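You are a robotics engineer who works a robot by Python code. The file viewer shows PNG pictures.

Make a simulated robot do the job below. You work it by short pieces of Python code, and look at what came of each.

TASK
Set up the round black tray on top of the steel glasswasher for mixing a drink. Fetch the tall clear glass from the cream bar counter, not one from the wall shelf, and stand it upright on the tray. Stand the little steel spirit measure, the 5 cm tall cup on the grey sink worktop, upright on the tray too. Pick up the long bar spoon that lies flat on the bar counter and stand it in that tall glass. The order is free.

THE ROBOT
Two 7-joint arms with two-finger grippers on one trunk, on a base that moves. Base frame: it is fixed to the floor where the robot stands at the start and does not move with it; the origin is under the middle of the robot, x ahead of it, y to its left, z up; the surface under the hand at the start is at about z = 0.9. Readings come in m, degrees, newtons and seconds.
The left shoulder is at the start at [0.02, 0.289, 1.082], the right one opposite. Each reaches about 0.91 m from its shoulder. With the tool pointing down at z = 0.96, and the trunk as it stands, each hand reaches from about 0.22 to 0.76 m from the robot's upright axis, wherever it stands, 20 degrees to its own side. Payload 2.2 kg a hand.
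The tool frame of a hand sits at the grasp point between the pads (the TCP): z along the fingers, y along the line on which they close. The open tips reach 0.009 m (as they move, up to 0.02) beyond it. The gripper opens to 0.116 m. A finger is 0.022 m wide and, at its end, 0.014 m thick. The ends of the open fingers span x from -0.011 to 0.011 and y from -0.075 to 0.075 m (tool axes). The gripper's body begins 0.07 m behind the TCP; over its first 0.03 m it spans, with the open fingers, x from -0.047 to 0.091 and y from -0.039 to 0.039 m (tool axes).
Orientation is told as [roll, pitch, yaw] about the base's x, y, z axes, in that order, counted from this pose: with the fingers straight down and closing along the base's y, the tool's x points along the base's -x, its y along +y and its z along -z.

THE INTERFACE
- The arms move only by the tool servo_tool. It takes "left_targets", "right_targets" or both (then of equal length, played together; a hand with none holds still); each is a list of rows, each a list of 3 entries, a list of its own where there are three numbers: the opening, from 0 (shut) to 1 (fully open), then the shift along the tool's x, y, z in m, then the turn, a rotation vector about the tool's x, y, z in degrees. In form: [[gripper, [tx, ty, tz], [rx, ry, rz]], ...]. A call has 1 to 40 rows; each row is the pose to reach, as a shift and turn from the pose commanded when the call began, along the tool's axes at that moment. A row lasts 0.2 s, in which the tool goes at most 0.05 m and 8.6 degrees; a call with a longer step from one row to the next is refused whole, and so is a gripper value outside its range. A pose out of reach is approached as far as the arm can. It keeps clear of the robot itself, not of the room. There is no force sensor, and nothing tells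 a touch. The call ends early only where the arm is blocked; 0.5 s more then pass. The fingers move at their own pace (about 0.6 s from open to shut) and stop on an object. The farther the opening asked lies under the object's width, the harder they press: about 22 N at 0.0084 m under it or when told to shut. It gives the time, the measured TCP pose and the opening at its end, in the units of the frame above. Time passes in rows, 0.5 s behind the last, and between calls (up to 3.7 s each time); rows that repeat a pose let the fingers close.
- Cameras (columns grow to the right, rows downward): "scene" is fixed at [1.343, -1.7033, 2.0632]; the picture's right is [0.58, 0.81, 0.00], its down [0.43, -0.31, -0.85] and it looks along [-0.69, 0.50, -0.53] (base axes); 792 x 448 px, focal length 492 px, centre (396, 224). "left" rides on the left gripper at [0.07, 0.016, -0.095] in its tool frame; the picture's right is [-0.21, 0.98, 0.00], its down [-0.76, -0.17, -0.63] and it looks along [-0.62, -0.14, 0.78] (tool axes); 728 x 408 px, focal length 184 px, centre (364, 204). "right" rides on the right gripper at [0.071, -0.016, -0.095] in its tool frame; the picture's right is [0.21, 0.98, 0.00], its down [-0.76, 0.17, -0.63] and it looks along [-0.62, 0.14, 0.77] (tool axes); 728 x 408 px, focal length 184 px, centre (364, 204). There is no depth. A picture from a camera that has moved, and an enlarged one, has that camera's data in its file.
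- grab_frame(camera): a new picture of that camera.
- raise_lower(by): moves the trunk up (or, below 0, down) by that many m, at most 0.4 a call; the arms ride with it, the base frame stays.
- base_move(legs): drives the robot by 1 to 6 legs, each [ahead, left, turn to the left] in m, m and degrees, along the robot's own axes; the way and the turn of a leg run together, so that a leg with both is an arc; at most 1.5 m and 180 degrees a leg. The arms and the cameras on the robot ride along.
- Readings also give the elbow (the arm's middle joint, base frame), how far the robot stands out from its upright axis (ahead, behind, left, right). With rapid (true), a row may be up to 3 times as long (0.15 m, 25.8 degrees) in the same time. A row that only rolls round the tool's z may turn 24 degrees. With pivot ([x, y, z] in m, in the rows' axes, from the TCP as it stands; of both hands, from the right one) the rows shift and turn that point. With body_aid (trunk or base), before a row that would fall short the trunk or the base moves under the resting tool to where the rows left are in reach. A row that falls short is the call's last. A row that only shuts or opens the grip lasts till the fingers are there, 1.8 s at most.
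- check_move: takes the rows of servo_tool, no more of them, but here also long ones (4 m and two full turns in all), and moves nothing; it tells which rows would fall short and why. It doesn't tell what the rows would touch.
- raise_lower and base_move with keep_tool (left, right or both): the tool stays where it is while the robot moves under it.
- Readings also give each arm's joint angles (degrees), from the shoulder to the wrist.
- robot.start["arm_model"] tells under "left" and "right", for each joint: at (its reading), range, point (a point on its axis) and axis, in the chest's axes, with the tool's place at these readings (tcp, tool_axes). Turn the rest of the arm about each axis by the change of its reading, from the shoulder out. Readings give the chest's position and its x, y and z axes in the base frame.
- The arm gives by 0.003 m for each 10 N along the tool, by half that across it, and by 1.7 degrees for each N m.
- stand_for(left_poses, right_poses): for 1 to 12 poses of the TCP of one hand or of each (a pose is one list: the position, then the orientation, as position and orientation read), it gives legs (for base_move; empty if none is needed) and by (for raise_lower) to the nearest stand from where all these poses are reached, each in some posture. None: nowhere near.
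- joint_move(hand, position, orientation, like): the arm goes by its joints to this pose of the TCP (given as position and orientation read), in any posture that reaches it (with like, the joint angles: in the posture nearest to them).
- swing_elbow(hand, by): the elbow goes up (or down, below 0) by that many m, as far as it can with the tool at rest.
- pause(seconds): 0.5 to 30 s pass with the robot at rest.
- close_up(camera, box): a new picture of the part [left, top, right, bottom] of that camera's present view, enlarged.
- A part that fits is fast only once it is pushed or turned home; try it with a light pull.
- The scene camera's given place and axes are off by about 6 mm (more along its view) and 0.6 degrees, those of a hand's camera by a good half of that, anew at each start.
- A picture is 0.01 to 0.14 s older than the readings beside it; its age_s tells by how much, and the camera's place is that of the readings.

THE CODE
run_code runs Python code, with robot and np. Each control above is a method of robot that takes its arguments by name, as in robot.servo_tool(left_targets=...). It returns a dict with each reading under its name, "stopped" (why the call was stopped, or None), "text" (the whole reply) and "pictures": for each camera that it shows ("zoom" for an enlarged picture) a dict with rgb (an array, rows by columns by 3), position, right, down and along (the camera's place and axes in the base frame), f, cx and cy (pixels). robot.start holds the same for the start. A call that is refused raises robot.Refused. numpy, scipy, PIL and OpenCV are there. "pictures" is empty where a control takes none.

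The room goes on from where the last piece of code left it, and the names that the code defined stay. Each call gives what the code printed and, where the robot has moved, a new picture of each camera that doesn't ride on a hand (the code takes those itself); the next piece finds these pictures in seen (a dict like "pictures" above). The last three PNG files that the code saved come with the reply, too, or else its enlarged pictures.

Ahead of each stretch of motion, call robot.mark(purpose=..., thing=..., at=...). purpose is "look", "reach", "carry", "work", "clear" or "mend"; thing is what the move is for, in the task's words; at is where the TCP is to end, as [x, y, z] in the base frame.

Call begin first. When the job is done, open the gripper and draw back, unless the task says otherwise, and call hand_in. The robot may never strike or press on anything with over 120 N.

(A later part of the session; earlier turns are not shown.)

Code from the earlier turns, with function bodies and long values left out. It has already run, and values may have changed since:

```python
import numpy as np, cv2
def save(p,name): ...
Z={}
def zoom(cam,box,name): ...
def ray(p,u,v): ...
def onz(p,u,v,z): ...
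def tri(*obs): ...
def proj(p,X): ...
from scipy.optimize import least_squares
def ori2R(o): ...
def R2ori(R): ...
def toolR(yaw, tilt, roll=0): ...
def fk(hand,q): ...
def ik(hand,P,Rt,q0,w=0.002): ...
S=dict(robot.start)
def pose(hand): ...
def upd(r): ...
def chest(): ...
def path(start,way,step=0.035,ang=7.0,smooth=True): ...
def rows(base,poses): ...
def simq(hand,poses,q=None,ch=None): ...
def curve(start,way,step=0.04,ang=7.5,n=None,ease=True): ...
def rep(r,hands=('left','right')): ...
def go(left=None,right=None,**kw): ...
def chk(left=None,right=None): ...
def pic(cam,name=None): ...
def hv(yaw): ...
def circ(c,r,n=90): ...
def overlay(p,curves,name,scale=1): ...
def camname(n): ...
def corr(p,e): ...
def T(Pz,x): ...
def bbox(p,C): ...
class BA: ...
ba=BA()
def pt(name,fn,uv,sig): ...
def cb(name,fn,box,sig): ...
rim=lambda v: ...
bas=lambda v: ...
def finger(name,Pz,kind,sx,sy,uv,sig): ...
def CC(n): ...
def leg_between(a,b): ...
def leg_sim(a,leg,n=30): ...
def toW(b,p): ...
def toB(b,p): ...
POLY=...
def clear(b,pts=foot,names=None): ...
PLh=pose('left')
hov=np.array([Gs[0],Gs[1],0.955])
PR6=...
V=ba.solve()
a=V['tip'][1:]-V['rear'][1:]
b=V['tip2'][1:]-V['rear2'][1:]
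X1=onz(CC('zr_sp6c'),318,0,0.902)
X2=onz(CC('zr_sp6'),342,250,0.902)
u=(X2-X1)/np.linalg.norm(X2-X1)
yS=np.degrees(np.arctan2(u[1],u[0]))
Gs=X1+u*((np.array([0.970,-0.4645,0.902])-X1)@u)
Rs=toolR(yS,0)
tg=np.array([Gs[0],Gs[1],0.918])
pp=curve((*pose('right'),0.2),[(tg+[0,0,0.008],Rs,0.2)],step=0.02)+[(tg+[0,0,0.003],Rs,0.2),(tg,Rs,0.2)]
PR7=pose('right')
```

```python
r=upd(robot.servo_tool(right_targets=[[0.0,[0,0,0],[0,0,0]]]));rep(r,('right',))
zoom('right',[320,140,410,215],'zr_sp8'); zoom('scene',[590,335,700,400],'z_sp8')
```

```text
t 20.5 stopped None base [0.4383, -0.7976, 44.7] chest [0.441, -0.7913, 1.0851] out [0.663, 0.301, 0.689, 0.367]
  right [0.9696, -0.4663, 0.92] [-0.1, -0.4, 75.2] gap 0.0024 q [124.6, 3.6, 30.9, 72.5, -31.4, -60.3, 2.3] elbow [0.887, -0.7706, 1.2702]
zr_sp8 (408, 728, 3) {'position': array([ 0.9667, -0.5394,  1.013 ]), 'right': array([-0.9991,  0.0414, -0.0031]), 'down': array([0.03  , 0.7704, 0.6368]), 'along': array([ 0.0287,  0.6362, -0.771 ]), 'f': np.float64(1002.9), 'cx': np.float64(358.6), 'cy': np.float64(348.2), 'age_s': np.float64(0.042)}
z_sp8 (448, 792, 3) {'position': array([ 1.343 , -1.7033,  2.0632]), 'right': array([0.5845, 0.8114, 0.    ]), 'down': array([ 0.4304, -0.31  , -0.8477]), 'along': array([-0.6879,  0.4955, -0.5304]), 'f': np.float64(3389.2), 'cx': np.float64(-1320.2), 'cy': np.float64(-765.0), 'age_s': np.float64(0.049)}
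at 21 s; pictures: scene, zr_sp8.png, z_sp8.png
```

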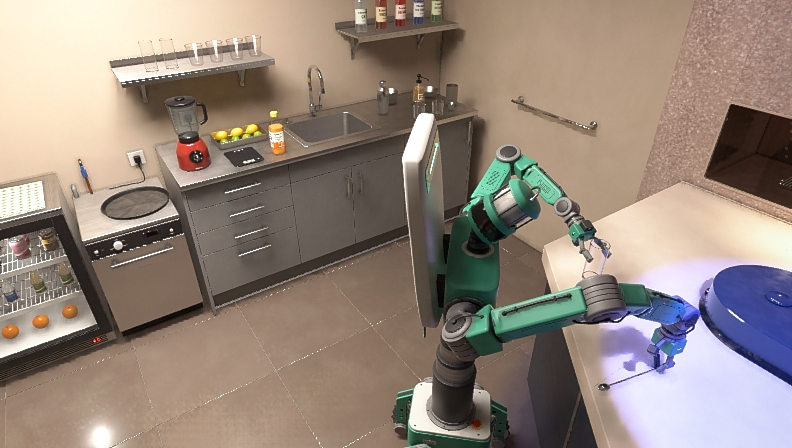

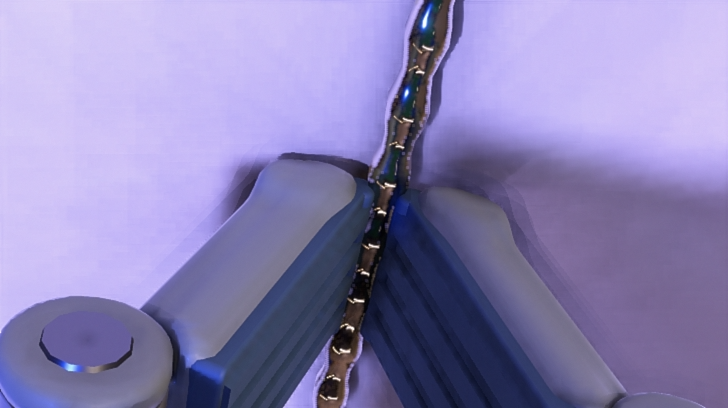

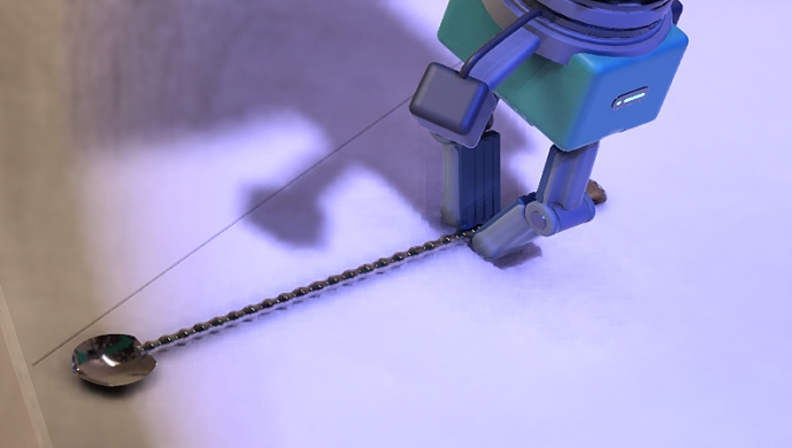

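```python
PLn=pose('left')
robot.mark(purpose='carry',thing='long bar spoon',at=[float(PLn[0][0]),float(PLn[0][1]),1.215])
P,R=pose('right')
pp=curve((P,R,0),[(P+[0,0,0.055],Rs,0)],step=0.02)
r=go(right=pp);PR9=pose('right')
zoom('right',[320,140,410,215],'zr_sp9'); zoom('scene',[580,315,712,400],'z_sp9');pic('right','r9')
```

```text
t 21.8 stopped None base [0.4384, -0.7976, 44.7] chest [0.4413, -0.7903, 1.0846] out [0.664, 0.301, 0.689, 0.367]
  left [0.632, -0.3494, 1.0794] [0.0, -69.6, -17.2] gap 0.0595 q [144.2, 63.7, 40.9, 131.2, -38.2, -10.1, -36.4] elbow [0.1151, -0.2652, 1.2157]
  right [0.9701, -0.4653, 0.9725] [0.1, 0.2, 75.0] gap 0.0024 q [128.0, 3.5, 32.1, 69.3, -29.1, -67.0, 0.6] elbow [0.8758, -0.7766, 1.2905]
zr_sp9 (408, 728, 3) {'position': array([ 0.9675, -0.537 ,  1.0665]), 'right': array([-0.9991,  0.0412,  0.0029]), 'down': array([0.0338, 0.7759, 0.63  ]), 'along': array([ 0.0237,  0.6296, -0.7766]), 'f': np.float64(1002.9), 'cx': np.float64(358.6), 'cy': np.float64(348.2), 'age_s': np.float64(0.025)}
z_sp9 (448, 792, 3) {'position': array([ 1.343 , -1.7033,  2.0632]), 'right': array([0.5845, 0.8114, 0.    ]), 'down': array([ 0.4304, -0.31  , -0.8477]), 'along': array([-0.6879,  0.4955, -0.5304]), 'f': np.float64(2591.7), 'cx': np.float64(-921.6), 'cy': np.float64(-479.6), 'age_s': np.float64(0.032)}
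at 22 s; pictures: scene, zr_sp9.png, z_sp9.png, r9.png
```

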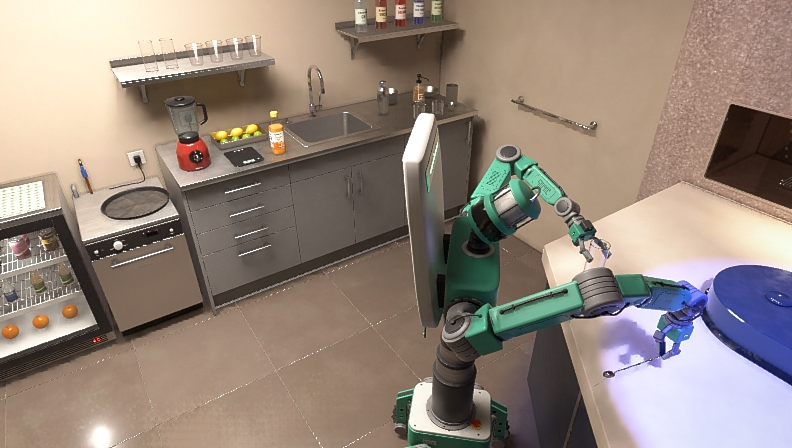

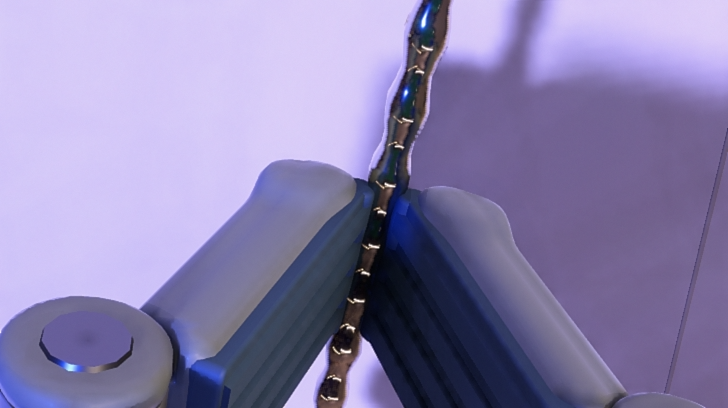

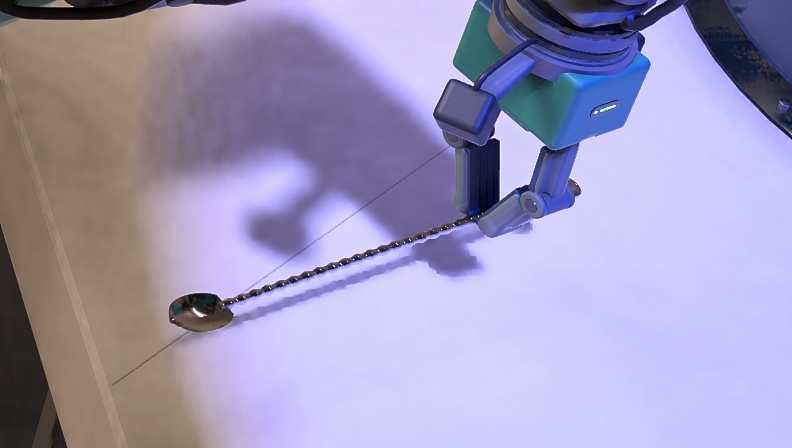

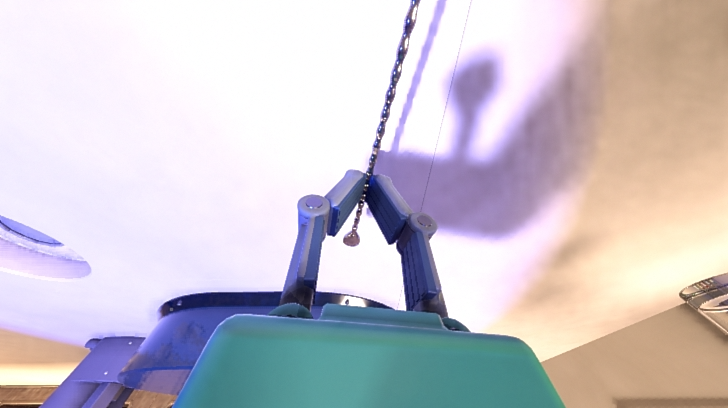

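```python
def circ3(c,ax,r,n=90):
    ax=ax/np.linalg.norm(ax);e1=np.cross(ax,[0,1,0.01]);e1/=np.linalg.norm(e1);e2=np.cross(ax,e1);a=np.linspace(0,2*np.pi,n)
    return c+r*(np.outer(np.cos(a),e1)+np.outer(np.sin(a),e2))
zoom('left',[320,205,440,295],'zl_g9')
def fitglass(obs,Pz):
    def f(x):
        rimc=T(Pz,x[:3]);bc=T(Pz,x[3:]);ax=rimc-bc;r=[(np.linalg.norm(ax)-0.148)/0.001]
        for nm,kind,box in obs:
            C=circ3(rimc,ax,0.0321) if kind=='rim' else circ3(bc,ax,0.0297)
            b=bbox(CC(nm),C);r+=[(b[i]-box[i])/2 for i in range(4) if box[i] is not None]
        return r
    x0=np.r_[Pz[1].T@[0,0,0.042],Pz[1].T@[0,0,-0.106]];o=least_squares(f,x0,x_scale=0.001);print(np.round(o.fun,1));return o.x
xg=fitglass([('zr_g4','rim',(381,574,234,335)),('z_g4','rim',(282,360,179,213)),('z_g4','base',(241,314,None,356)),('zr_g4','base',(167,None,81,None)),('l3','rim',(337,418,229,281))],PLh)
print(xg,PLh[1]@xg[:3],PLh[1]@xg[3:])
# spoon tip in the tool
tipT=PR7[1].T@(V['sptip']+[0,0,0.001]-PR7[0]);print(tipT,proj(CC('z_sp9'),T(PR9,tipT)))
stemT=np.array([0,0,0.018])
PLn=pose('left');rimW=T(PLn,xg[:3]);baseW=T(PLn,xg[3:]);print(rimW,baseW)
hd=S['robot x, y, heading'][2];yI=hd+55;RI=toolR(yI,80)
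sd=RI@(tipT-stemT);sd/=np.linalg.norm(sd);axg=(rimW-baseW)/np.linalg.norm(rimW-baseW)
mid=(rimW+baseW+axg*0.014)/2
tipEnd=mid+sd*((baseW[2]+0.016-mid[2])/sd[2]);tipUp=mid+sd*((rimW[2]+0.03-mid[2])/sd[2])
Pup=tipUp-RI@tipT;Pend=tipEnd-RI@tipT;print(sd,tipUp,tipEnd,Pup,Pend)
P,R=pose('right')
w1=(P+(Pup-P)*[0.2,0.2,0.5],toolR(yS+8,28),0);w2=(P+(Pup-P)*[0.62,0.62,0.97],toolR(yS+17,58),0)
pp=curve((P,R,0),[w1,w2,(Pup,RI,0)],step=0.035,ang=6.5)
for p_,r_,g_ in pp:
    t=T((p_,r_),tipT);print(p_.round(3),t.round(3),round(np.linalg.norm((t-rimW)[:2]),3),toB(S['robot x, y, heading'],t).round(2))
chk(right=pp+curve(pp[-1],[(Pend,RI,0)]))
```

```text
zl_g9 (408, 728, 3) {'position': array([ 0.5275, -0.3022,  1.0475]), 'right': array([0.3598, 0.9109, 0.2021]), 'down': array([-0.3635, -0.0626,  0.9295]), 'along': array([ 0.8593, -0.4079,  0.3086]), 'f': np.float64(835.8), 'cx': np.float64(291.5), 'cy': np.float64(-4.5), 'age_s': np.float64(0.041)}
[-0.1 -0.5  0.5  0.6 -0.3 -1.2 -0.7 -0.1  0.1  0.6 -0.9 -0.1 -0.5  0.5
 -1.3  1.9 -0.7  0.6]
[-0.0436 -0.001  -0.0122  0.0959 -0.0013  0.0371] [ 0.0009 -0.0038  0.0451] [-0.0005 -0.0016 -0.1028]
[0.2249 0.0014 0.0123] [164.0335 317.7352]
[ 0.6353 -0.3514  1.1245] [ 0.6329 -0.351   0.9766]
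[ 0.0272 -0.1967 -0.9801] [ 0.6315 -0.3318  1.1545] [ 0.636  -0.3643  0.9926] [ 0.6284 -0.305   1.3781] [ 0.6329 -0.3375  1.2162]
[ 0.966 -0.464  0.991] [ 0.909 -0.68   0.97 ] 0.428 [[ 0.42 -0.25  0.97]]
[ 0.958 -0.46   1.025] [ 0.906 -0.676  0.987] 0.423 [[ 0.42 -0.24  0.99]]
[ 0.949 -0.455  1.058] [ 0.902 -0.669  1.002] 0.414 [[ 0.42 -0.23  1.  ]]
[ 0.938 -0.45   1.09 ] [ 0.897 -0.66   1.018] 0.404 [[ 0.42 -0.22  1.02]]
[ 0.925 -0.444  1.122] [ 0.89  -0.648  1.033] 0.391 [[ 0.43 -0.21  1.03]]
[ 0.912 -0.438  1.153] [ 0.883 -0.635  1.048] 0.377 [[ 0.43 -0.2   1.05]]
[ 0.898 -0.431  1.184] [ 0.874 -0.62   1.063] 0.36 [[ 0.43 -0.18  1.06]]
[ 0.883 -0.424  1.214] [ 0.864 -0.605  1.081] 0.341 [[ 0.44 -0.16  1.08]]
[ 0.867 -0.417  1.245] [ 0.852 -0.589  1.1  ] 0.321 [[ 0.44 -0.14  1.1 ]]
[ 0.851 -0.409  1.274] [ 0.839 -0.572  1.118] 0.3 [[ 0.44 -0.12  1.12]]
[ 0.833 -0.401  1.302] [ 0.825 -0.553  1.136] 0.276 [[ 0.45 -0.1   1.14]]
[ 0.813 -0.391  1.329] [ 0.808 -0.532  1.153] 0.249 [[ 0.45 -0.07  1.15]]
[ 0.789 -0.38   1.351] [ 0.787 -0.507  1.165] 0.218 [[ 0.45 -0.04  1.16]]
[ 0.76  -0.367  1.365] [ 0.763 -0.477  1.169] 0.179 [[ 0.46 -0.    1.17]]
[ 0.73  -0.353  1.371] [ 0.734 -0.442  1.164] 0.134 [[0.46 0.05 1.16]]
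[ 0.699 -0.338  1.375] [ 0.703 -0.407  1.16 ] 0.088 [[0.46 0.09 1.16]]
[ 0.668 -0.323  1.377] [ 0.672 -0.373  1.157] 0.043 [[0.46 0.14 1.16]]
[ 0.641 -0.311  1.378] [ 0.644 -0.345  1.155] 0.011 [[0.46 0.18 1.16]]
[ 0.628 -0.305  1.378] [ 0.632 -0.332  1.155] 0.02 [[0.46 0.2  1.15]]
every row is in reach
at 22 s; pictures: scene, zl_g9.png
```

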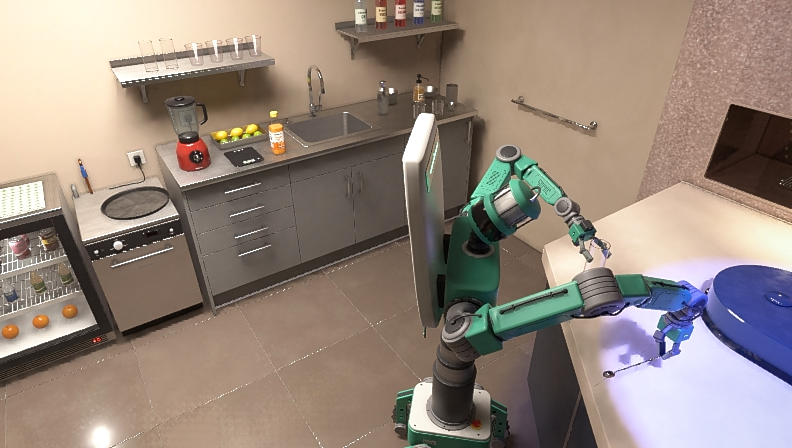

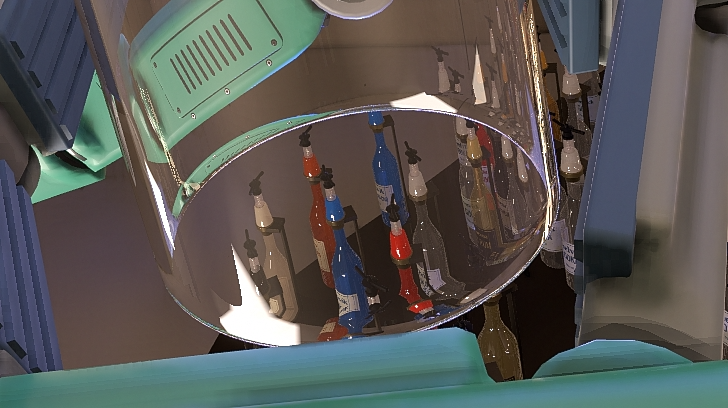

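```python
RI=toolR(yI,82)
sd=RI@(tipT-stemT);sd/=np.linalg.norm(sd)
tipEnd=mid+sd*((baseW[2]+0.016-mid[2])/sd[2]);tipUp=mid+sd*((rimW[2]+0.022-mid[2])/sd[2])-hv(yI)*0.004
Pup=tipUp-RI@tipT;Pend=tipEnd-RI@tipT
w1=(P+(Pup-P)*[0.2,0.2,0.5],toolR(yS+8,28),0);w2=(P+(Pup-P)*[0.62,0.62,0.99],toolR(yS+17,58),0)
pp=curve((P,R,0),[w1,w2,(Pup,RI,0)],step=0.035,ang=6.5)
robot.mark(purpose='carry',thing='long bar spoon',at=[float(x) for x in Pend])
r=go(right=pp);PR10=pose('right');PL10=pose('left')
pic('right','r10');pic('left','l10');zoom('scene',[540,170,672,290],'z_10')
```

```text
t 26.6 stopped None base [0.4384, -0.7976, 44.7] chest [0.4398, -0.7915, 1.0822] out [0.498, 0.301, 0.689, 0.351]
  left [0.6318, -0.3494, 1.0795] [0.0, -69.6, -17.2] gap 0.0595 q [144.2, 63.3, 41.1, 130.9, -37.9, -10.2, -36.2] elbow [0.1156, -0.2639, 1.2166]
  right [0.6339, -0.3226, 1.372] [0.5, -82.0, 99.6] gap 0.0024 q [161.9, -2.7, 53.9, 85.6, -24.3, 0.7, 11.3] elbow [0.7189, -0.862, 1.4221]
z_10 (448, 792, 3) {'position': array([ 1.343 , -1.7033,  2.0632]), 'right': array([0.5845, 0.8114, 0.    ]), 'down': array([ 0.4304, -0.31  , -0.8477]), 'along': array([-0.6879,  0.4955, -0.5304]), 'f': np.float64(1835.8), 'cx': np.float64(-388.0), 'cy': np.float64(201.6), 'age_s': np.float64(0.046)}
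at 27 s; pictures: scene, r10.png, l10.png, z_10.png
```

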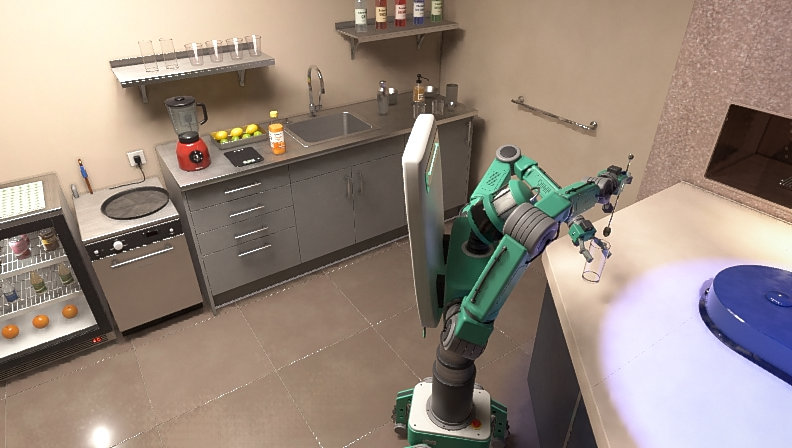

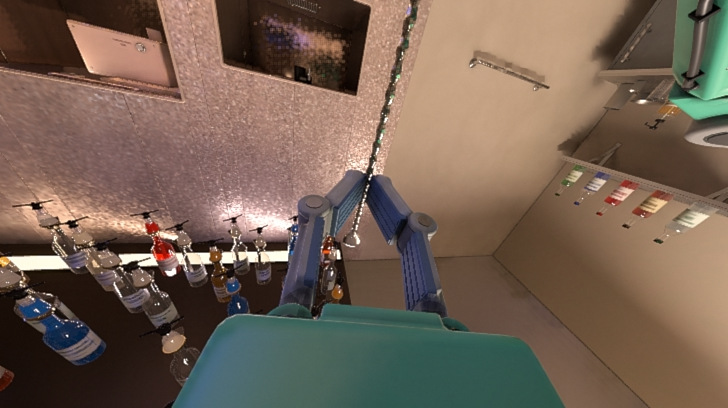

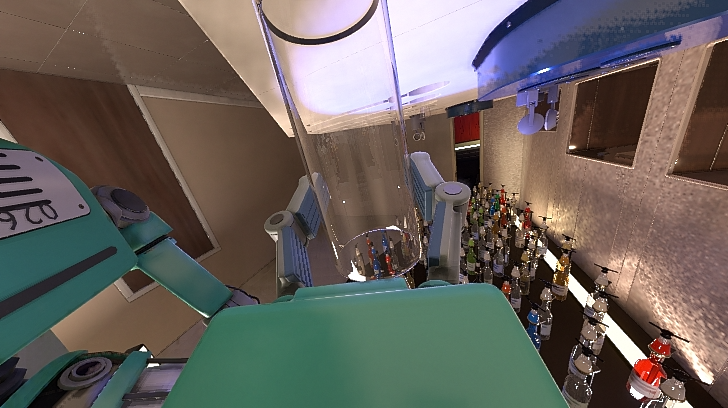

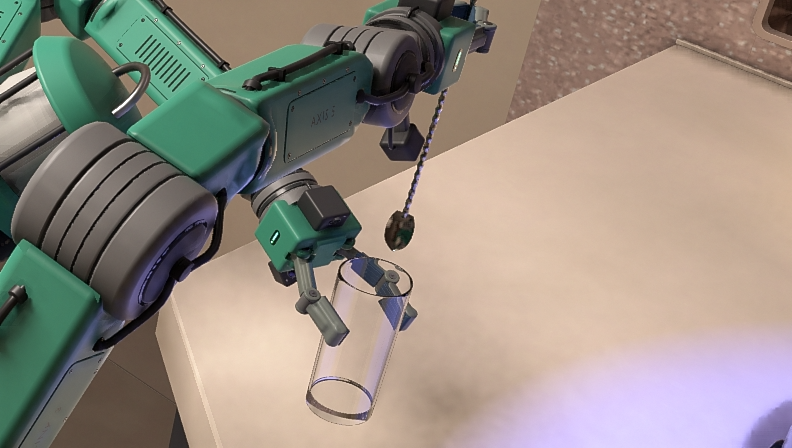

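```python
zoom('scene',[570,205,650,285],'z_10b')
rimW=T(PL10,xg[:3]);baseW=T(PL10,xg[3:]);tw=T(PR10,tipT);print(tw,rimW,tw-rimW)
overlay(CC('z_10b'),[circ3(rimW,rimW-baseW,0.0321,40),circ3(baseW,rimW-baseW,0.0297,40),np.linspace(tw,T(PR10,stemT),30)],'o1',2)
overlay(CC('r10'),[np.linspace(tw,T(PR10,stemT),60)],'o2',2)
```

```text
z_10b (448, 792, 3) {'position': array([ 1.343 , -1.7033,  2.0632]), 'right': array([0.5845, 0.8114, 0.    ]), 'down': array([ 0.4304, -0.31  , -0.8477]), 'along': array([-0.6879,  0.4955, -0.5304]), 'f': np.float64(2753.7), 'cx': np.float64(-802.4), 'cy': np.float64(106.4), 'age_s': np.float64(0.046)}
[ 0.6356 -0.3417  1.1476] [ 0.6351 -0.3514  1.1246] [0.0005 0.0097 0.023 ]
at 27 s; pictures: z_10b.png, o1.png, o2.png
```

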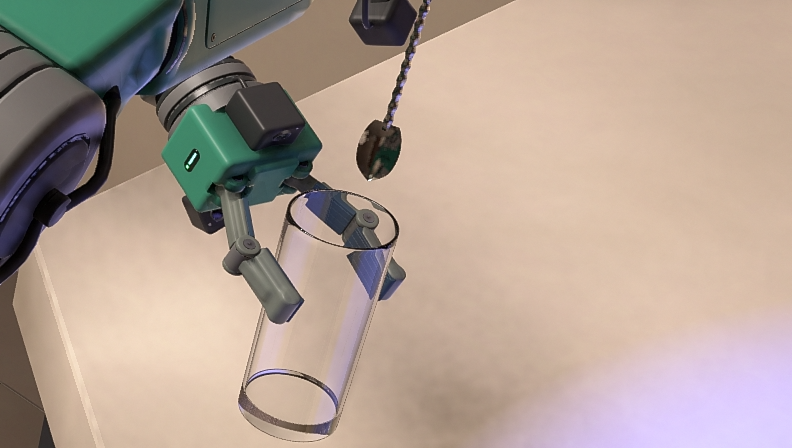

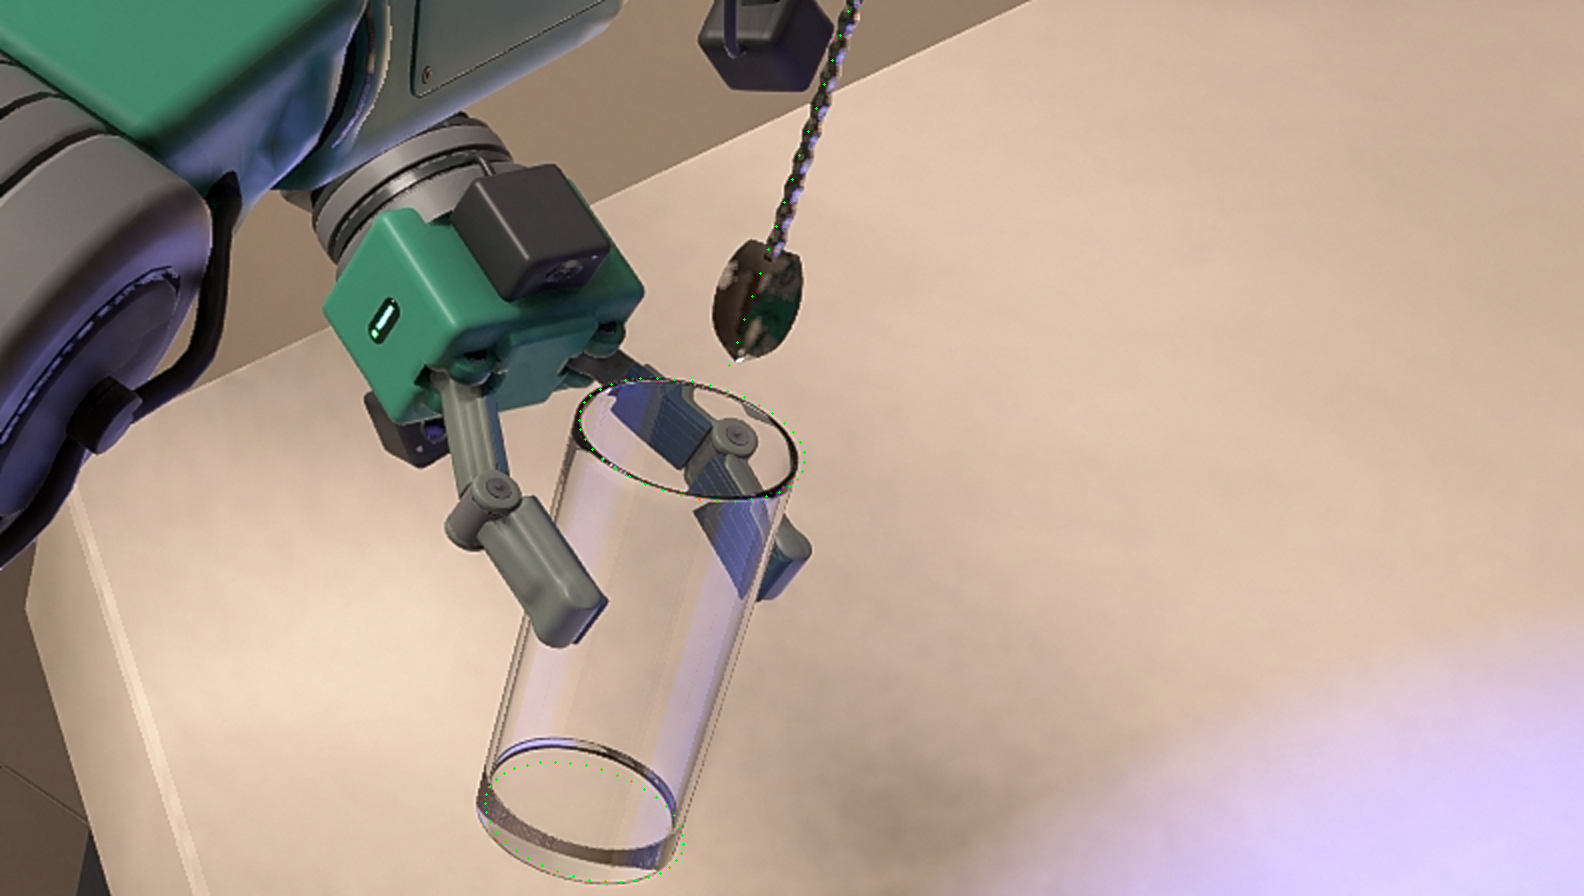

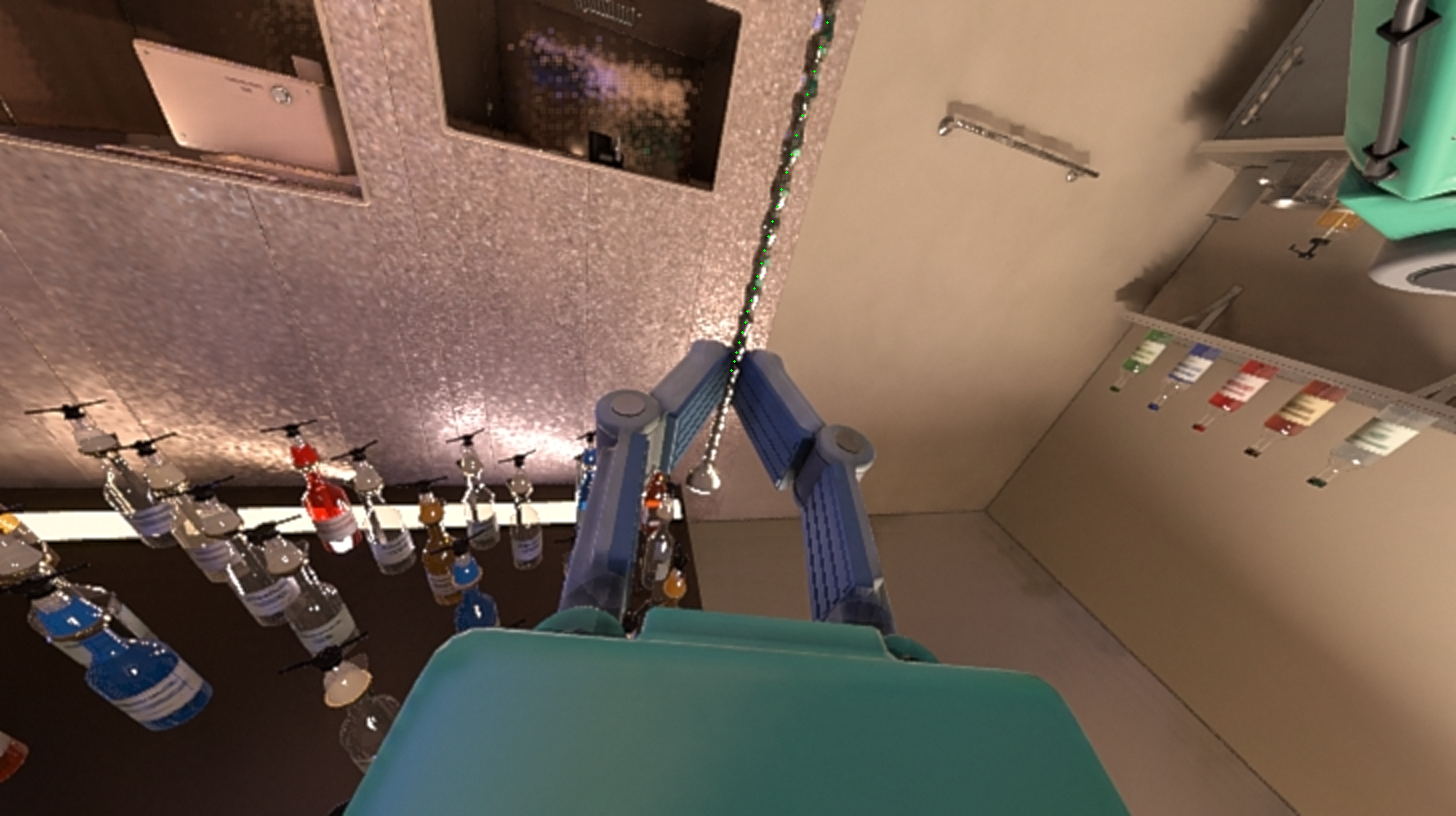

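```python
P,R=pose('right')
adj=-hv(yI)*0.002
tipEnd=mid+sd*((baseW[2]+0.0135-mid[2])/sd[2]);Pend=tipEnd-RI@tipT+adj
Pm=P+sd*0.025-hv(yI)*0.004
pp=curve((P,R,0),[(Pm,RI,0),(Pend,RI,0)],step=0.025)
if chk(right=pp):
    r=go(right=pp);PR11=pose('right');PL11=pose('left')
    pic('left','l11');zoom('scene',[560,200,660,290],'z_11');zoom('left',[250,0,400,85],'zl_11')
    print(T(PR11,tipT)-T(PL11,xg[3:]))
```

```text
every row is in reach
t 28.6 stopped None base [0.4383, -0.7976, 44.7] chest [0.4384, -0.7917, 1.083] out [0.499, 0.301, 0.689, 0.35]
  left [0.6321, -0.3494, 1.0793] [0.0, -69.5, -17.2] gap 0.0595 q [144.1, 63.3, 41.1, 130.9, -38.0, -10.1, -36.3] elbow [0.1163, -0.2655, 1.2184]
  right [0.631, -0.3449, 1.2167] [0.5, -82.0, 98.8] gap 0.0024 q [161.7, -7.5, 47.4, 108.0, -12.7, 27.7, 1.9] elbow [0.6995, -0.8421, 1.4196]
z_11 (448, 792, 3) {'position': array([ 1.343 , -1.7033,  2.0632]), 'right': array([0.5845, 0.8114, 0.    ]), 'down': array([ 0.4304, -0.31  , -0.8477]), 'along': array([-0.6879,  0.4955, -0.5304]), 'f': np.float64(2447.7), 'cx': np.float64(-669.2), 'cy': np.float64(119.5), 'age_s': np.float64(0.045)}
zl_11 (408, 728, 3) {'position': array([ 0.5275, -0.3022,  1.0475]), 'right': array([0.36  , 0.9108, 0.2021]), 'down': array([-0.3633, -0.0628,  0.9296]), 'along': array([ 0.8593, -0.4081,  0.3082]), 'f': np.float64(884.9), 'cx': np.float64(551.2), 'cy': np.float64(979.2), 'age_s': np.float64(0.054)}
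[-0.0004 -0.0131  0.0158]
at 29 s; pictures: scene, l11.png, z_11.png, zl_11.png
```

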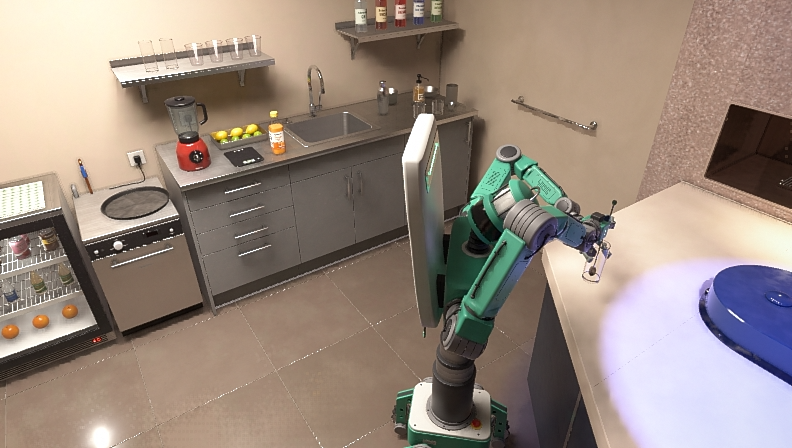

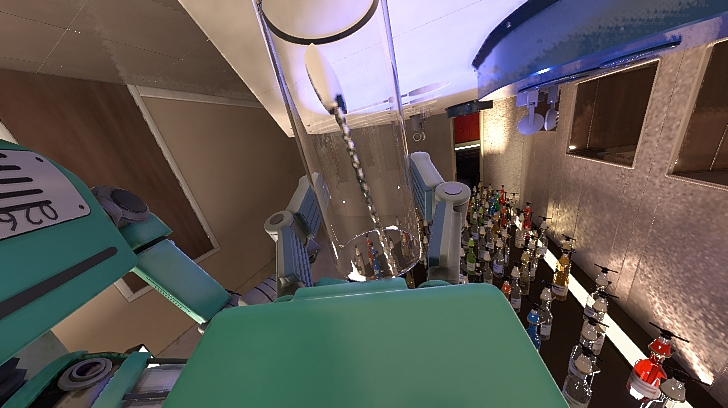

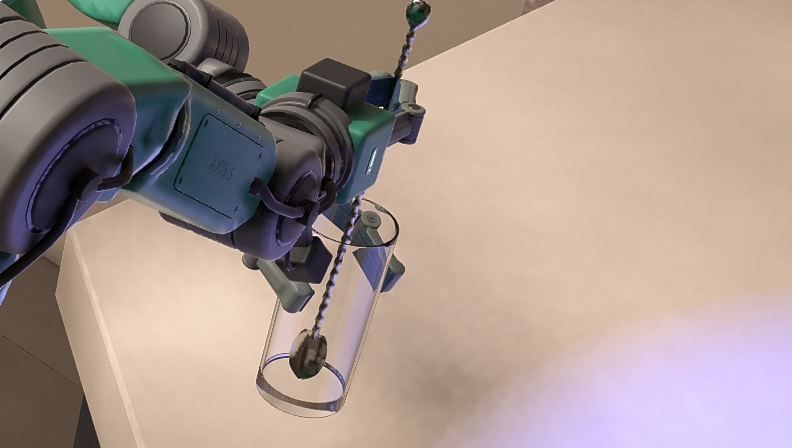

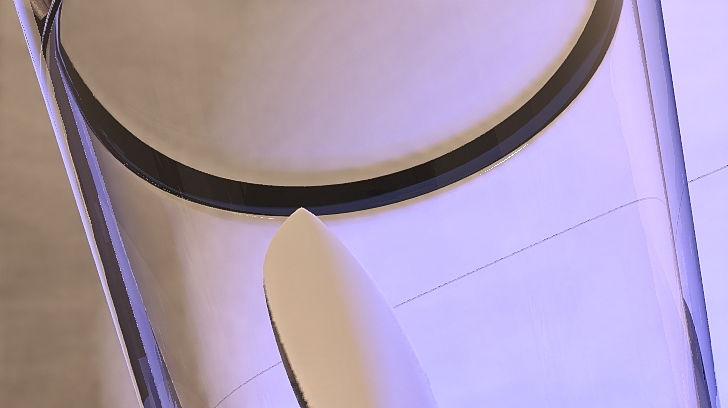

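```python
bW=T(PL11,xg[3:]);tp,res=tri((CC('zl_11'),302,208),(CC('z_11'),302,380));print(tp-bW,res)
def hit_cyl(p,u_,v_,c,r,far=True):
    o,d=ray(p,u_,v_);a=d[:2]@d[:2];b=2*d[:2]@(o-c)[:2];cc=(o-c)[:2]@(o-c)[:2]-r*r
    t=(-b+(1 if far else -1)*np.sqrt(b*b-4*a*cc))/2/a;return o+d*t
for uv in [(302,214),(302,186),(450,183),(450,158)]: print(hit_cyl(CC('zl_11'),*uv,bW,0.0275)-bW)
print(hit_cyl(CC('z_10b'),295,373,bW,0.0275)-bW)
```

```text
[ 0.0033 -0.0128  0.0169] [0.0005, 0.0005]
[ 0.0172 -0.0214  0.0101]
[ 0.0179 -0.0209  0.0071]
[ 0.0272 -0.0044  0.0097]
[ 0.0272 -0.0037  0.0072]
[-0.0161  0.0223  0.0099]
at 29 s; pictures: none, as the robot has not moved
```

```python
zoom('scene',[400,70,488,125],'z_m')
c=CC('z_sink')
for n,uv in dict(measure=(545,299),tin=(547,265),tumb1=(354,337),tumb2=(465,321),shaker=(139,316),syrup=(352,262),cup=(192,258),bowl=(415,215),corner=(686,305),edge=(270,425)).items(): print(n,onz(c,*uv,0.9))
sc=CC('s0')
print('front',onz(sc,181,187,0.9),onz(sc,478,112,0.9),'foot',onz(sc,215,315,0),onz(sc,465,219,0))
Z['s5']=pic('scene');print('rail',tri((CC('s5'),513,100),(CC('r10'),549,87)),tri((CC('s5'),596,127),(CC('r10'),470,65)))
```

```text
z_m (448, 792, 3) {'position': array([ 1.343 , -1.7033,  2.0632]), 'right': array([0.5845, 0.8114, 0.    ]), 'down': array([ 0.4304, -0.31  , -0.8477]), 'along': array([-0.6879,  0.4955, -0.5304]), 'f': np.float64(4005.4), 'cx': np.float64(5.0), 'cy': np.float64(1254.4), 'age_s': np.float64(0.045)}
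measure [-1.1679  0.5656  0.9   ]
tin [-1.2598  0.6487  0.9   ]
tumb1 [-1.1993  0.3043  0.9   ]
tumb2 [-1.1653  0.4409  0.9   ]
shaker [-1.4037  0.1457  0.9   ]
syrup [-1.4095  0.4646  0.9   ]
cup [-1.5378  0.316   0.9   ]
bowl [-1.5074  0.6423  0.9   ]
corner [-1.0539  0.685   0.9   ]
edge [-1.0383  0.0656  0.9   ]
front [-1.0982 -1.3078  0.9   ] [-1.0256  0.6912  0.9   ] foot [-1.134  -1.3032  0.    ] [-1.0696  0.694   0.    ]
rail (array([-0.8069,  0.7804,  1.0209]), [0.0059, 0.0059]) (array([-0.1435,  0.746 ,  1.0505]), [0.0021, 0.0021])
at 29 s; pictures: z_m.png
```

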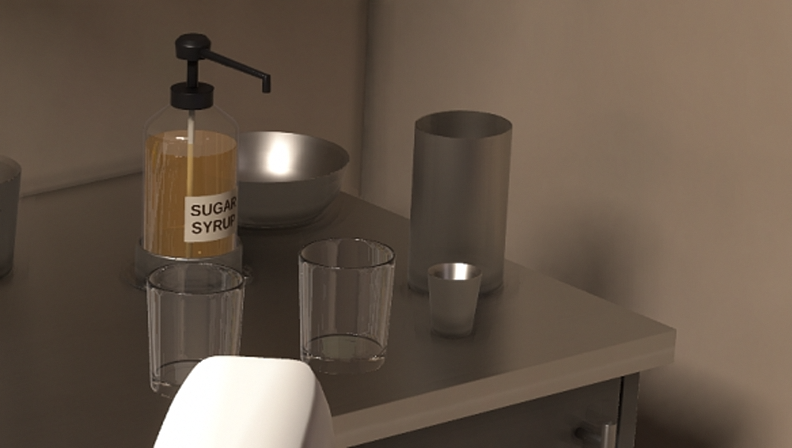

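```python
P,R=pose('right');B=S['robot x, y, heading']
d=R.T@(sd*0.0065)
r=upd(robot.servo_tool(right_targets=[[0,[float(x) for x in d*0.6],[0,0,0]],[0,[float(x) for x in d],[0,0,0]],[0,[float(x) for x in d],[0,0,0]]]));rep(r,('right',))
Ptr=toW(B,[0.47,-0.19,1.14])[0];Rtr=toolR(B[2]+3,25)
robot.mark(purpose='clear',thing='long bar spoon',at=[float(x) for x in Ptr])
P,R=pose('right')
pp=[(P,R,0.3)]+curve((P,R,0.3),[(P-R[:,2]*0.05,R,0.35)],step=0.03)
r=go(right=pp)
pic('left','l12');zoom('scene',[550,180,670,290],'z_12')
```

```text
t 29.4 stopped None base [0.4384, -0.7976, 44.7] chest [0.4384, -0.7903, 1.0846] out [0.499, 0.301, 0.689, 0.349]
  right [0.632, -0.3477, 1.2108] [1.3, -82.1, 98.1] gap 0.0024 q [159.8, -6.3, 48.7, 108.8, -10.0, 28.5, -2.9] elbow [0.7144, -0.841, 1.4149]
t 31.8 stopped None base [0.4383, -0.7976, 44.7] chest [0.4392, -0.7915, 1.0822] out [0.499, 0.301, 0.689, 0.355]
  left [0.6323, -0.3503, 1.0791] [0.0, -69.6, -17.1] gap 0.0595 q [144.1, 63.4, 41.2, 130.9, -37.9, -10.2, -36.3] elbow [0.113, -0.2658, 1.2155]
  right [0.641, -0.3942, 1.2155] [0.4, -82.0, 98.9] gap 0.0397 q [163.7, -0.2, 49.1, 117.6, -9.3, 29.9, -4.9] elbow [0.7255, -0.8824, 1.4282]
z_12 (448, 792, 3) {'position': array([ 1.343 , -1.7033,  2.0632]), 'right': array([0.5845, 0.8114, 0.    ]), 'down': array([ 0.4304, -0.31  , -0.8477]), 'along': array([-0.6879,  0.4955, -0.5304]), 'f': np.float64(2002.7), 'cx': np.float64(-475.6), 'cy': np.float64(179.2), 'age_s': np.float64(0.027)}
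at 32 s; pictures: scene, l12.png, z_12.png
```

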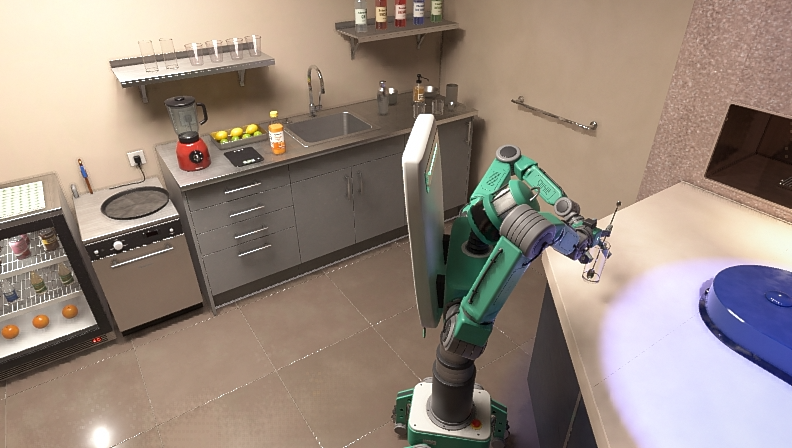

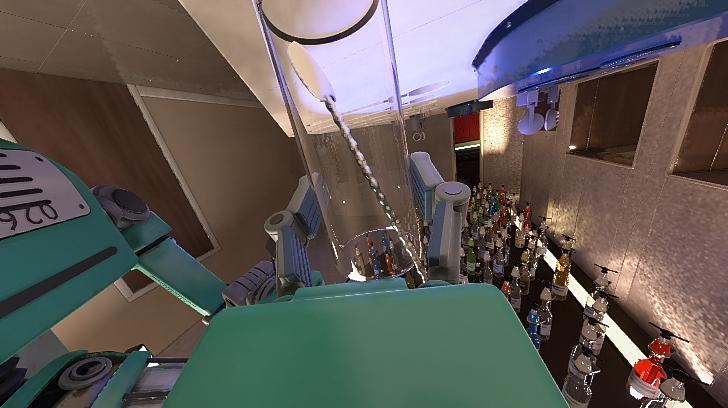

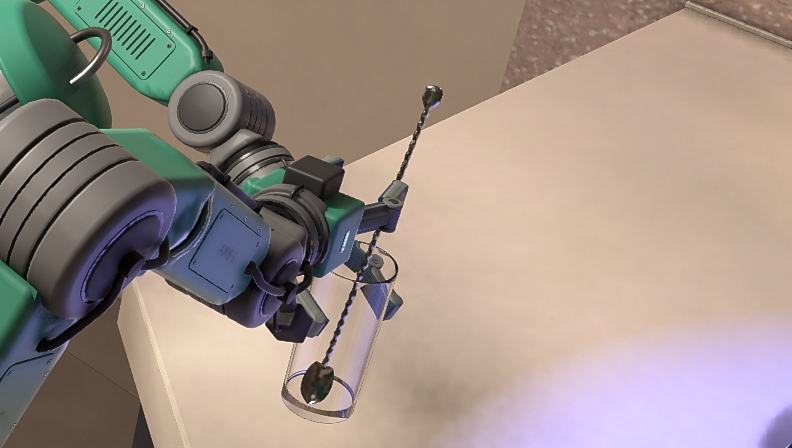

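```python
P,R=pose('right')
pp=curve((P,R,0.35),[(toW(B,[0.43,0.0,1.2])[0],toolR(B[2]+38,62),0.5),(Ptr,Rtr,0.68)],step=0.042)
if chk(right=pp): r=go(right=pp)
POLY['sink']=[(-1.10,-1.31),(-1.025,0.70),(-1.8,0.70),(-1.8,-1.31)]
POLY['wall']=[(-2,0.75),(2,0.72),(2,1.5),(-2,1.5)]
B=S['robot x, y, heading']
def route(way):
    a=S['robot x, y, heading'];legs=[];tr=[]
    for b in way:
        l=leg_between(a,b);legs.append(l);tr+=leg_sim(a,l,8);a=b
    return legs,tr
legs,tr=route([(-0.02,-0.60,88),(-0.52,0.24,170)]);print(legs)
upper=toB(B,np.array([S['left_position'],S['left_elbow'],S['right_position'],S['right_elbow']]))
for b in tr: print(np.round(b,2),clear(b,names=['counter','sink','wall']),clear(b,upper,names=['sink','wall']))
print(toB((-0.52,0.24,170),[-1.168,0.566,0.93]))
```

```text
every row is in reach
t 35.1 stopped None base [0.4384, -0.7976, 44.7] chest [0.4401, -0.7923, 1.0825] out [0.498, 0.301, 0.688, 0.551]
  left [0.6324, -0.3505, 1.0793] [0.0, -69.6, -17.2] gap 0.0595 q [144.1, 63.9, 41.2, 130.9, -38.0, -10.5, -36.5] elbow [0.1165, -0.2659, 1.2129]
  right [0.905, -0.6024, 1.1394] [-0.1, -25.1, 47.7] gap 0.0805 q [152.1, 34.5, 56.1, 112.8, 115.1, 68.8, -117.9] elbow [0.9049, -1.0022, 1.3531]
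[[-0.002952078180026427, 0.5112468179883325, 43.3], [1.0552432524121729, -0.15276381106805909, 82.0]]
[ 0.39 -0.75 50.11] {'counter': 0.097, 'sink': 1.131, 'wall': 1.138} {'sink': 1.08, 'wall': 0.99}
[ 0.34 -0.72 55.53] {'counter': 0.082, 'sink': 1.088, 'wall': 1.1} {'sink': 0.984, 'wall': 0.972}
[ 0.29 -0.68 60.94] {'counter': 0.075, 'sink': 1.045, 'wall': 1.071} {'sink': 0.888, 'wall': 0.932}
[ 0.23 -0.65 66.35] {'counter': 0.076, 'sink': 1.002, 'wall': 1.051} {'sink': 0.794, 'wall': 0.901}
[ 0.17 -0.63 71.76] {'counter': 0.086, 'sink': 0.959, 'wall': 1.039} {'sink': 0.702, 'wall': 0.88}
[ 0.11 -0.62 77.18] {'counter': 0.105, 'sink': 0.918, 'wall': 1.035} {'sink': 0.613, 'wall': 0.869}
[ 0.04 -0.6  82.59] {'counter': 0.132, 'sink': 0.877, 'wall': 1.04} {'sink': 0.528, 'wall': 0.868}
[-0.02 -0.6  88.  ] {'counter': 0.17, 'sink': 0.837, 'wall': 1.054} {'sink': 0.448, 'wall': 0.871}
[-0.01 -0.47 98.25] {'counter': 0.159, 'sink': 0.799, 'wall': 0.898} {'sink': 0.439, 'wall': 0.71}
[ -0.02  -0.33 108.5 ] {'counter': 0.157, 'sink': 0.745, 'wall': 0.74} {'sink': 0.426, 'wall': 0.565}
[ -0.06  -0.21 118.75] {'counter': 0.12, 'sink': 0.677, 'wall': 0.596} {'sink': 0.41, 'wall': 0.44}
[ -0.11  -0.09 129.  ] {'counter': 0.107, 'sink': 0.598, 'wall': 0.473} {'sink': 0.39, 'wall': 0.339}
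[ -0.19   0.02 139.25] {'counter': 0.178, 'sink': 0.509, 'wall': 0.372} {'sink': 0.368, 'wall': 0.232}
[ -0.29   0.11 149.5 ] {'counter': 0.278, 'sink': 0.415, 'wall': 0.299} {'sink': 0.275, 'wall': 0.119}
[ -0.4    0.19 159.75] {'counter': 0.404, 'sink': 0.317, 'wall': 0.254} {'sink': 0.159, 'wall': 0.041}
[ -0.52   0.24 170.  ] {'counter': 0.552, 'sink': 0.219, 'wall': 0.24} {'sink': 0.048, 'wall': -0.0}
[[ 0.6948 -0.2085  0.93  ]]
at 35 s; pictures: scene
```

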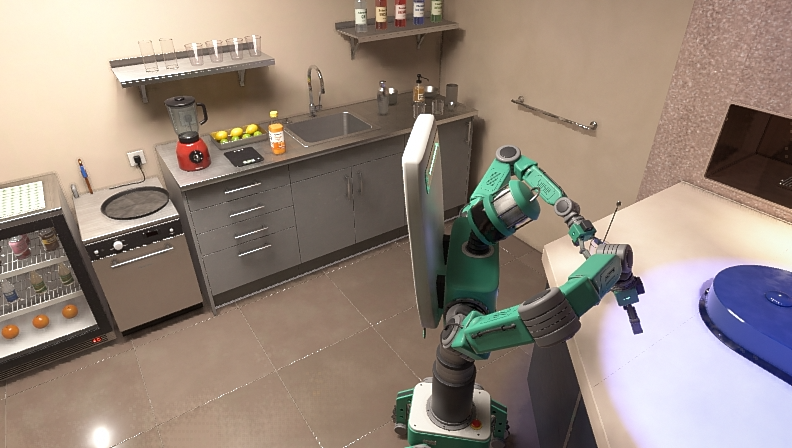

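```python
bM=(-0.56,0.13,161)
legs,tr=route([(-0.04,-0.62,90),bM]);print(legs)
for b in tr[::2]+tr[-1:]: print(np.round(b,2),clear(b,names=['counter','sink','wall']),clear(b,upper,names=['sink','wall']))
m=toB(bM,[-1.168,0.566,0.93])[0];print(m)
mw=toW(B,m)[0];P,R=pose('right')
pp=curve((P,R,0.68),[(mw-R[:,2]*0.09,R,0.68),(mw,R,0.68)])
chk(right=pp)
for q,e,el in simq('right',pp)[::3]: print(q.round(0),round(e,3),toB(B,el).round(2))
```

```text
[[-0.02086904695321524, 0.523424005944974, 45.3], [0.9736646191835936, -0.01300330478611783, 71.0]]
[ 0.39 -0.76 50.36] {'counter': 0.099, 'sink': 1.129, 'wall': 1.138} {'sink': 1.076, 'wall': 0.993}
[ 0.28 -0.69 61.69] {'counter': 0.081, 'sink': 1.039, 'wall': 1.076} {'sink': 0.875, 'wall': 0.935}
[ 0.15 -0.64 73.01] {'counter': 0.1, 'sink': 0.95, 'wall': 1.05} {'sink': 0.682, 'wall': 0.89}
[ 0.03 -0.62 84.34] {'counter': 0.155, 'sink': 0.867, 'wall': 1.062} {'sink': 0.505, 'wall': 0.888}
[-0.05 -0.5  98.88] {'counter': 0.204, 'sink': 0.758, 'wall': 0.928} {'sink': 0.4, 'wall': 0.74}
[ -0.12  -0.27 116.62] {'counter': 0.209, 'sink': 0.621, 'wall': 0.66} {'sink': 0.342, 'wall': 0.498}
[ -0.26  -0.07 134.38] {'counter': 0.245, 'sink': 0.449, 'wall': 0.457} {'sink': 0.275, 'wall': 0.337}
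[ -0.45   0.08 152.12] {'counter': 0.443, 'sink': 0.257, 'wall': 0.34} {'sink': 0.112, 'wall': 0.151}
[ -0.56   0.13 161.  ] {'counter': 0.568, 'sink': 0.16, 'wall': 0.317} {'sink': -0.0, 'wall': 0.1}
[ 0.7168 -0.2143  0.93  ]
every row is in reach
[ 149.   34.   55.  109.  114.   68. -120.] 0.0 [[ 0.2  -0.47  1.35]]
[ 137.   29.   53.   93.  110.   63. -130.] 0.0 [[ 0.26 -0.44  1.31]]
[ 124.   24.   51.   78.  108.   57. -137.] 0.0 [[ 0.32 -0.41  1.26]]
[ 114.   20.   50.   70.  106.   51. -139.] 0.0 [[ 0.35 -0.39  1.21]]
at 35 s; pictures: scene
```

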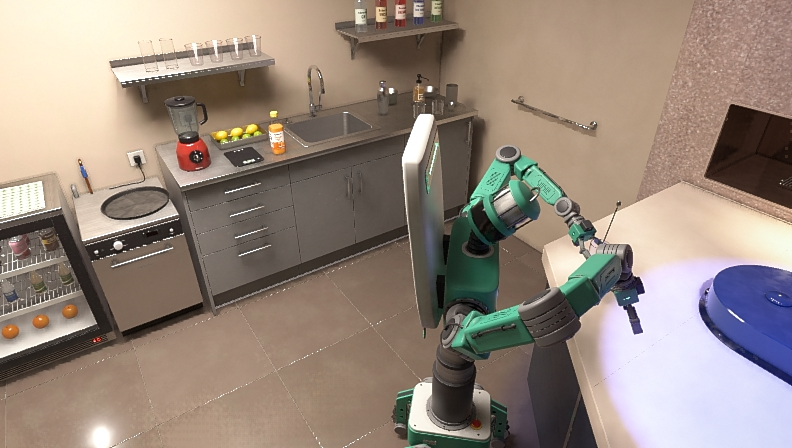

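```python
robot.mark(purpose='reach',thing='little steel spirit measure',at=[-1.168,0.566,0.93])
r=upd(robot.base_move(legs=legs));rep(r)
PR13=pose('right');PL13=pose('left')
pic('left','l13');pic('right','r13')
```

```text
t 42.7 stopped None base [-0.5761, 0.1142, 161.9] chest [-0.5783, 0.1162, 1.0823] out [0.499, 0.308, 0.689, 0.551]
  left [-1.0595, 0.0866, 1.079] [-0.1, -69.6, 99.8] gap 0.0595 q [144.2, 63.9, 41.2, 131.0, -38.0, -10.5, -36.5] elbow [-0.905, -0.4175, 1.214]
  right [-0.9583, 0.442, 1.1392] [0.0, -24.8, 164.4] gap 0.0773 q [152.0, 34.6, 56.1, 112.7, 115.3, 68.8, -118.1] elbow [-0.6007, 0.6219, 1.3523]
at 43 s; pictures: scene, l13.png, r13.png
```

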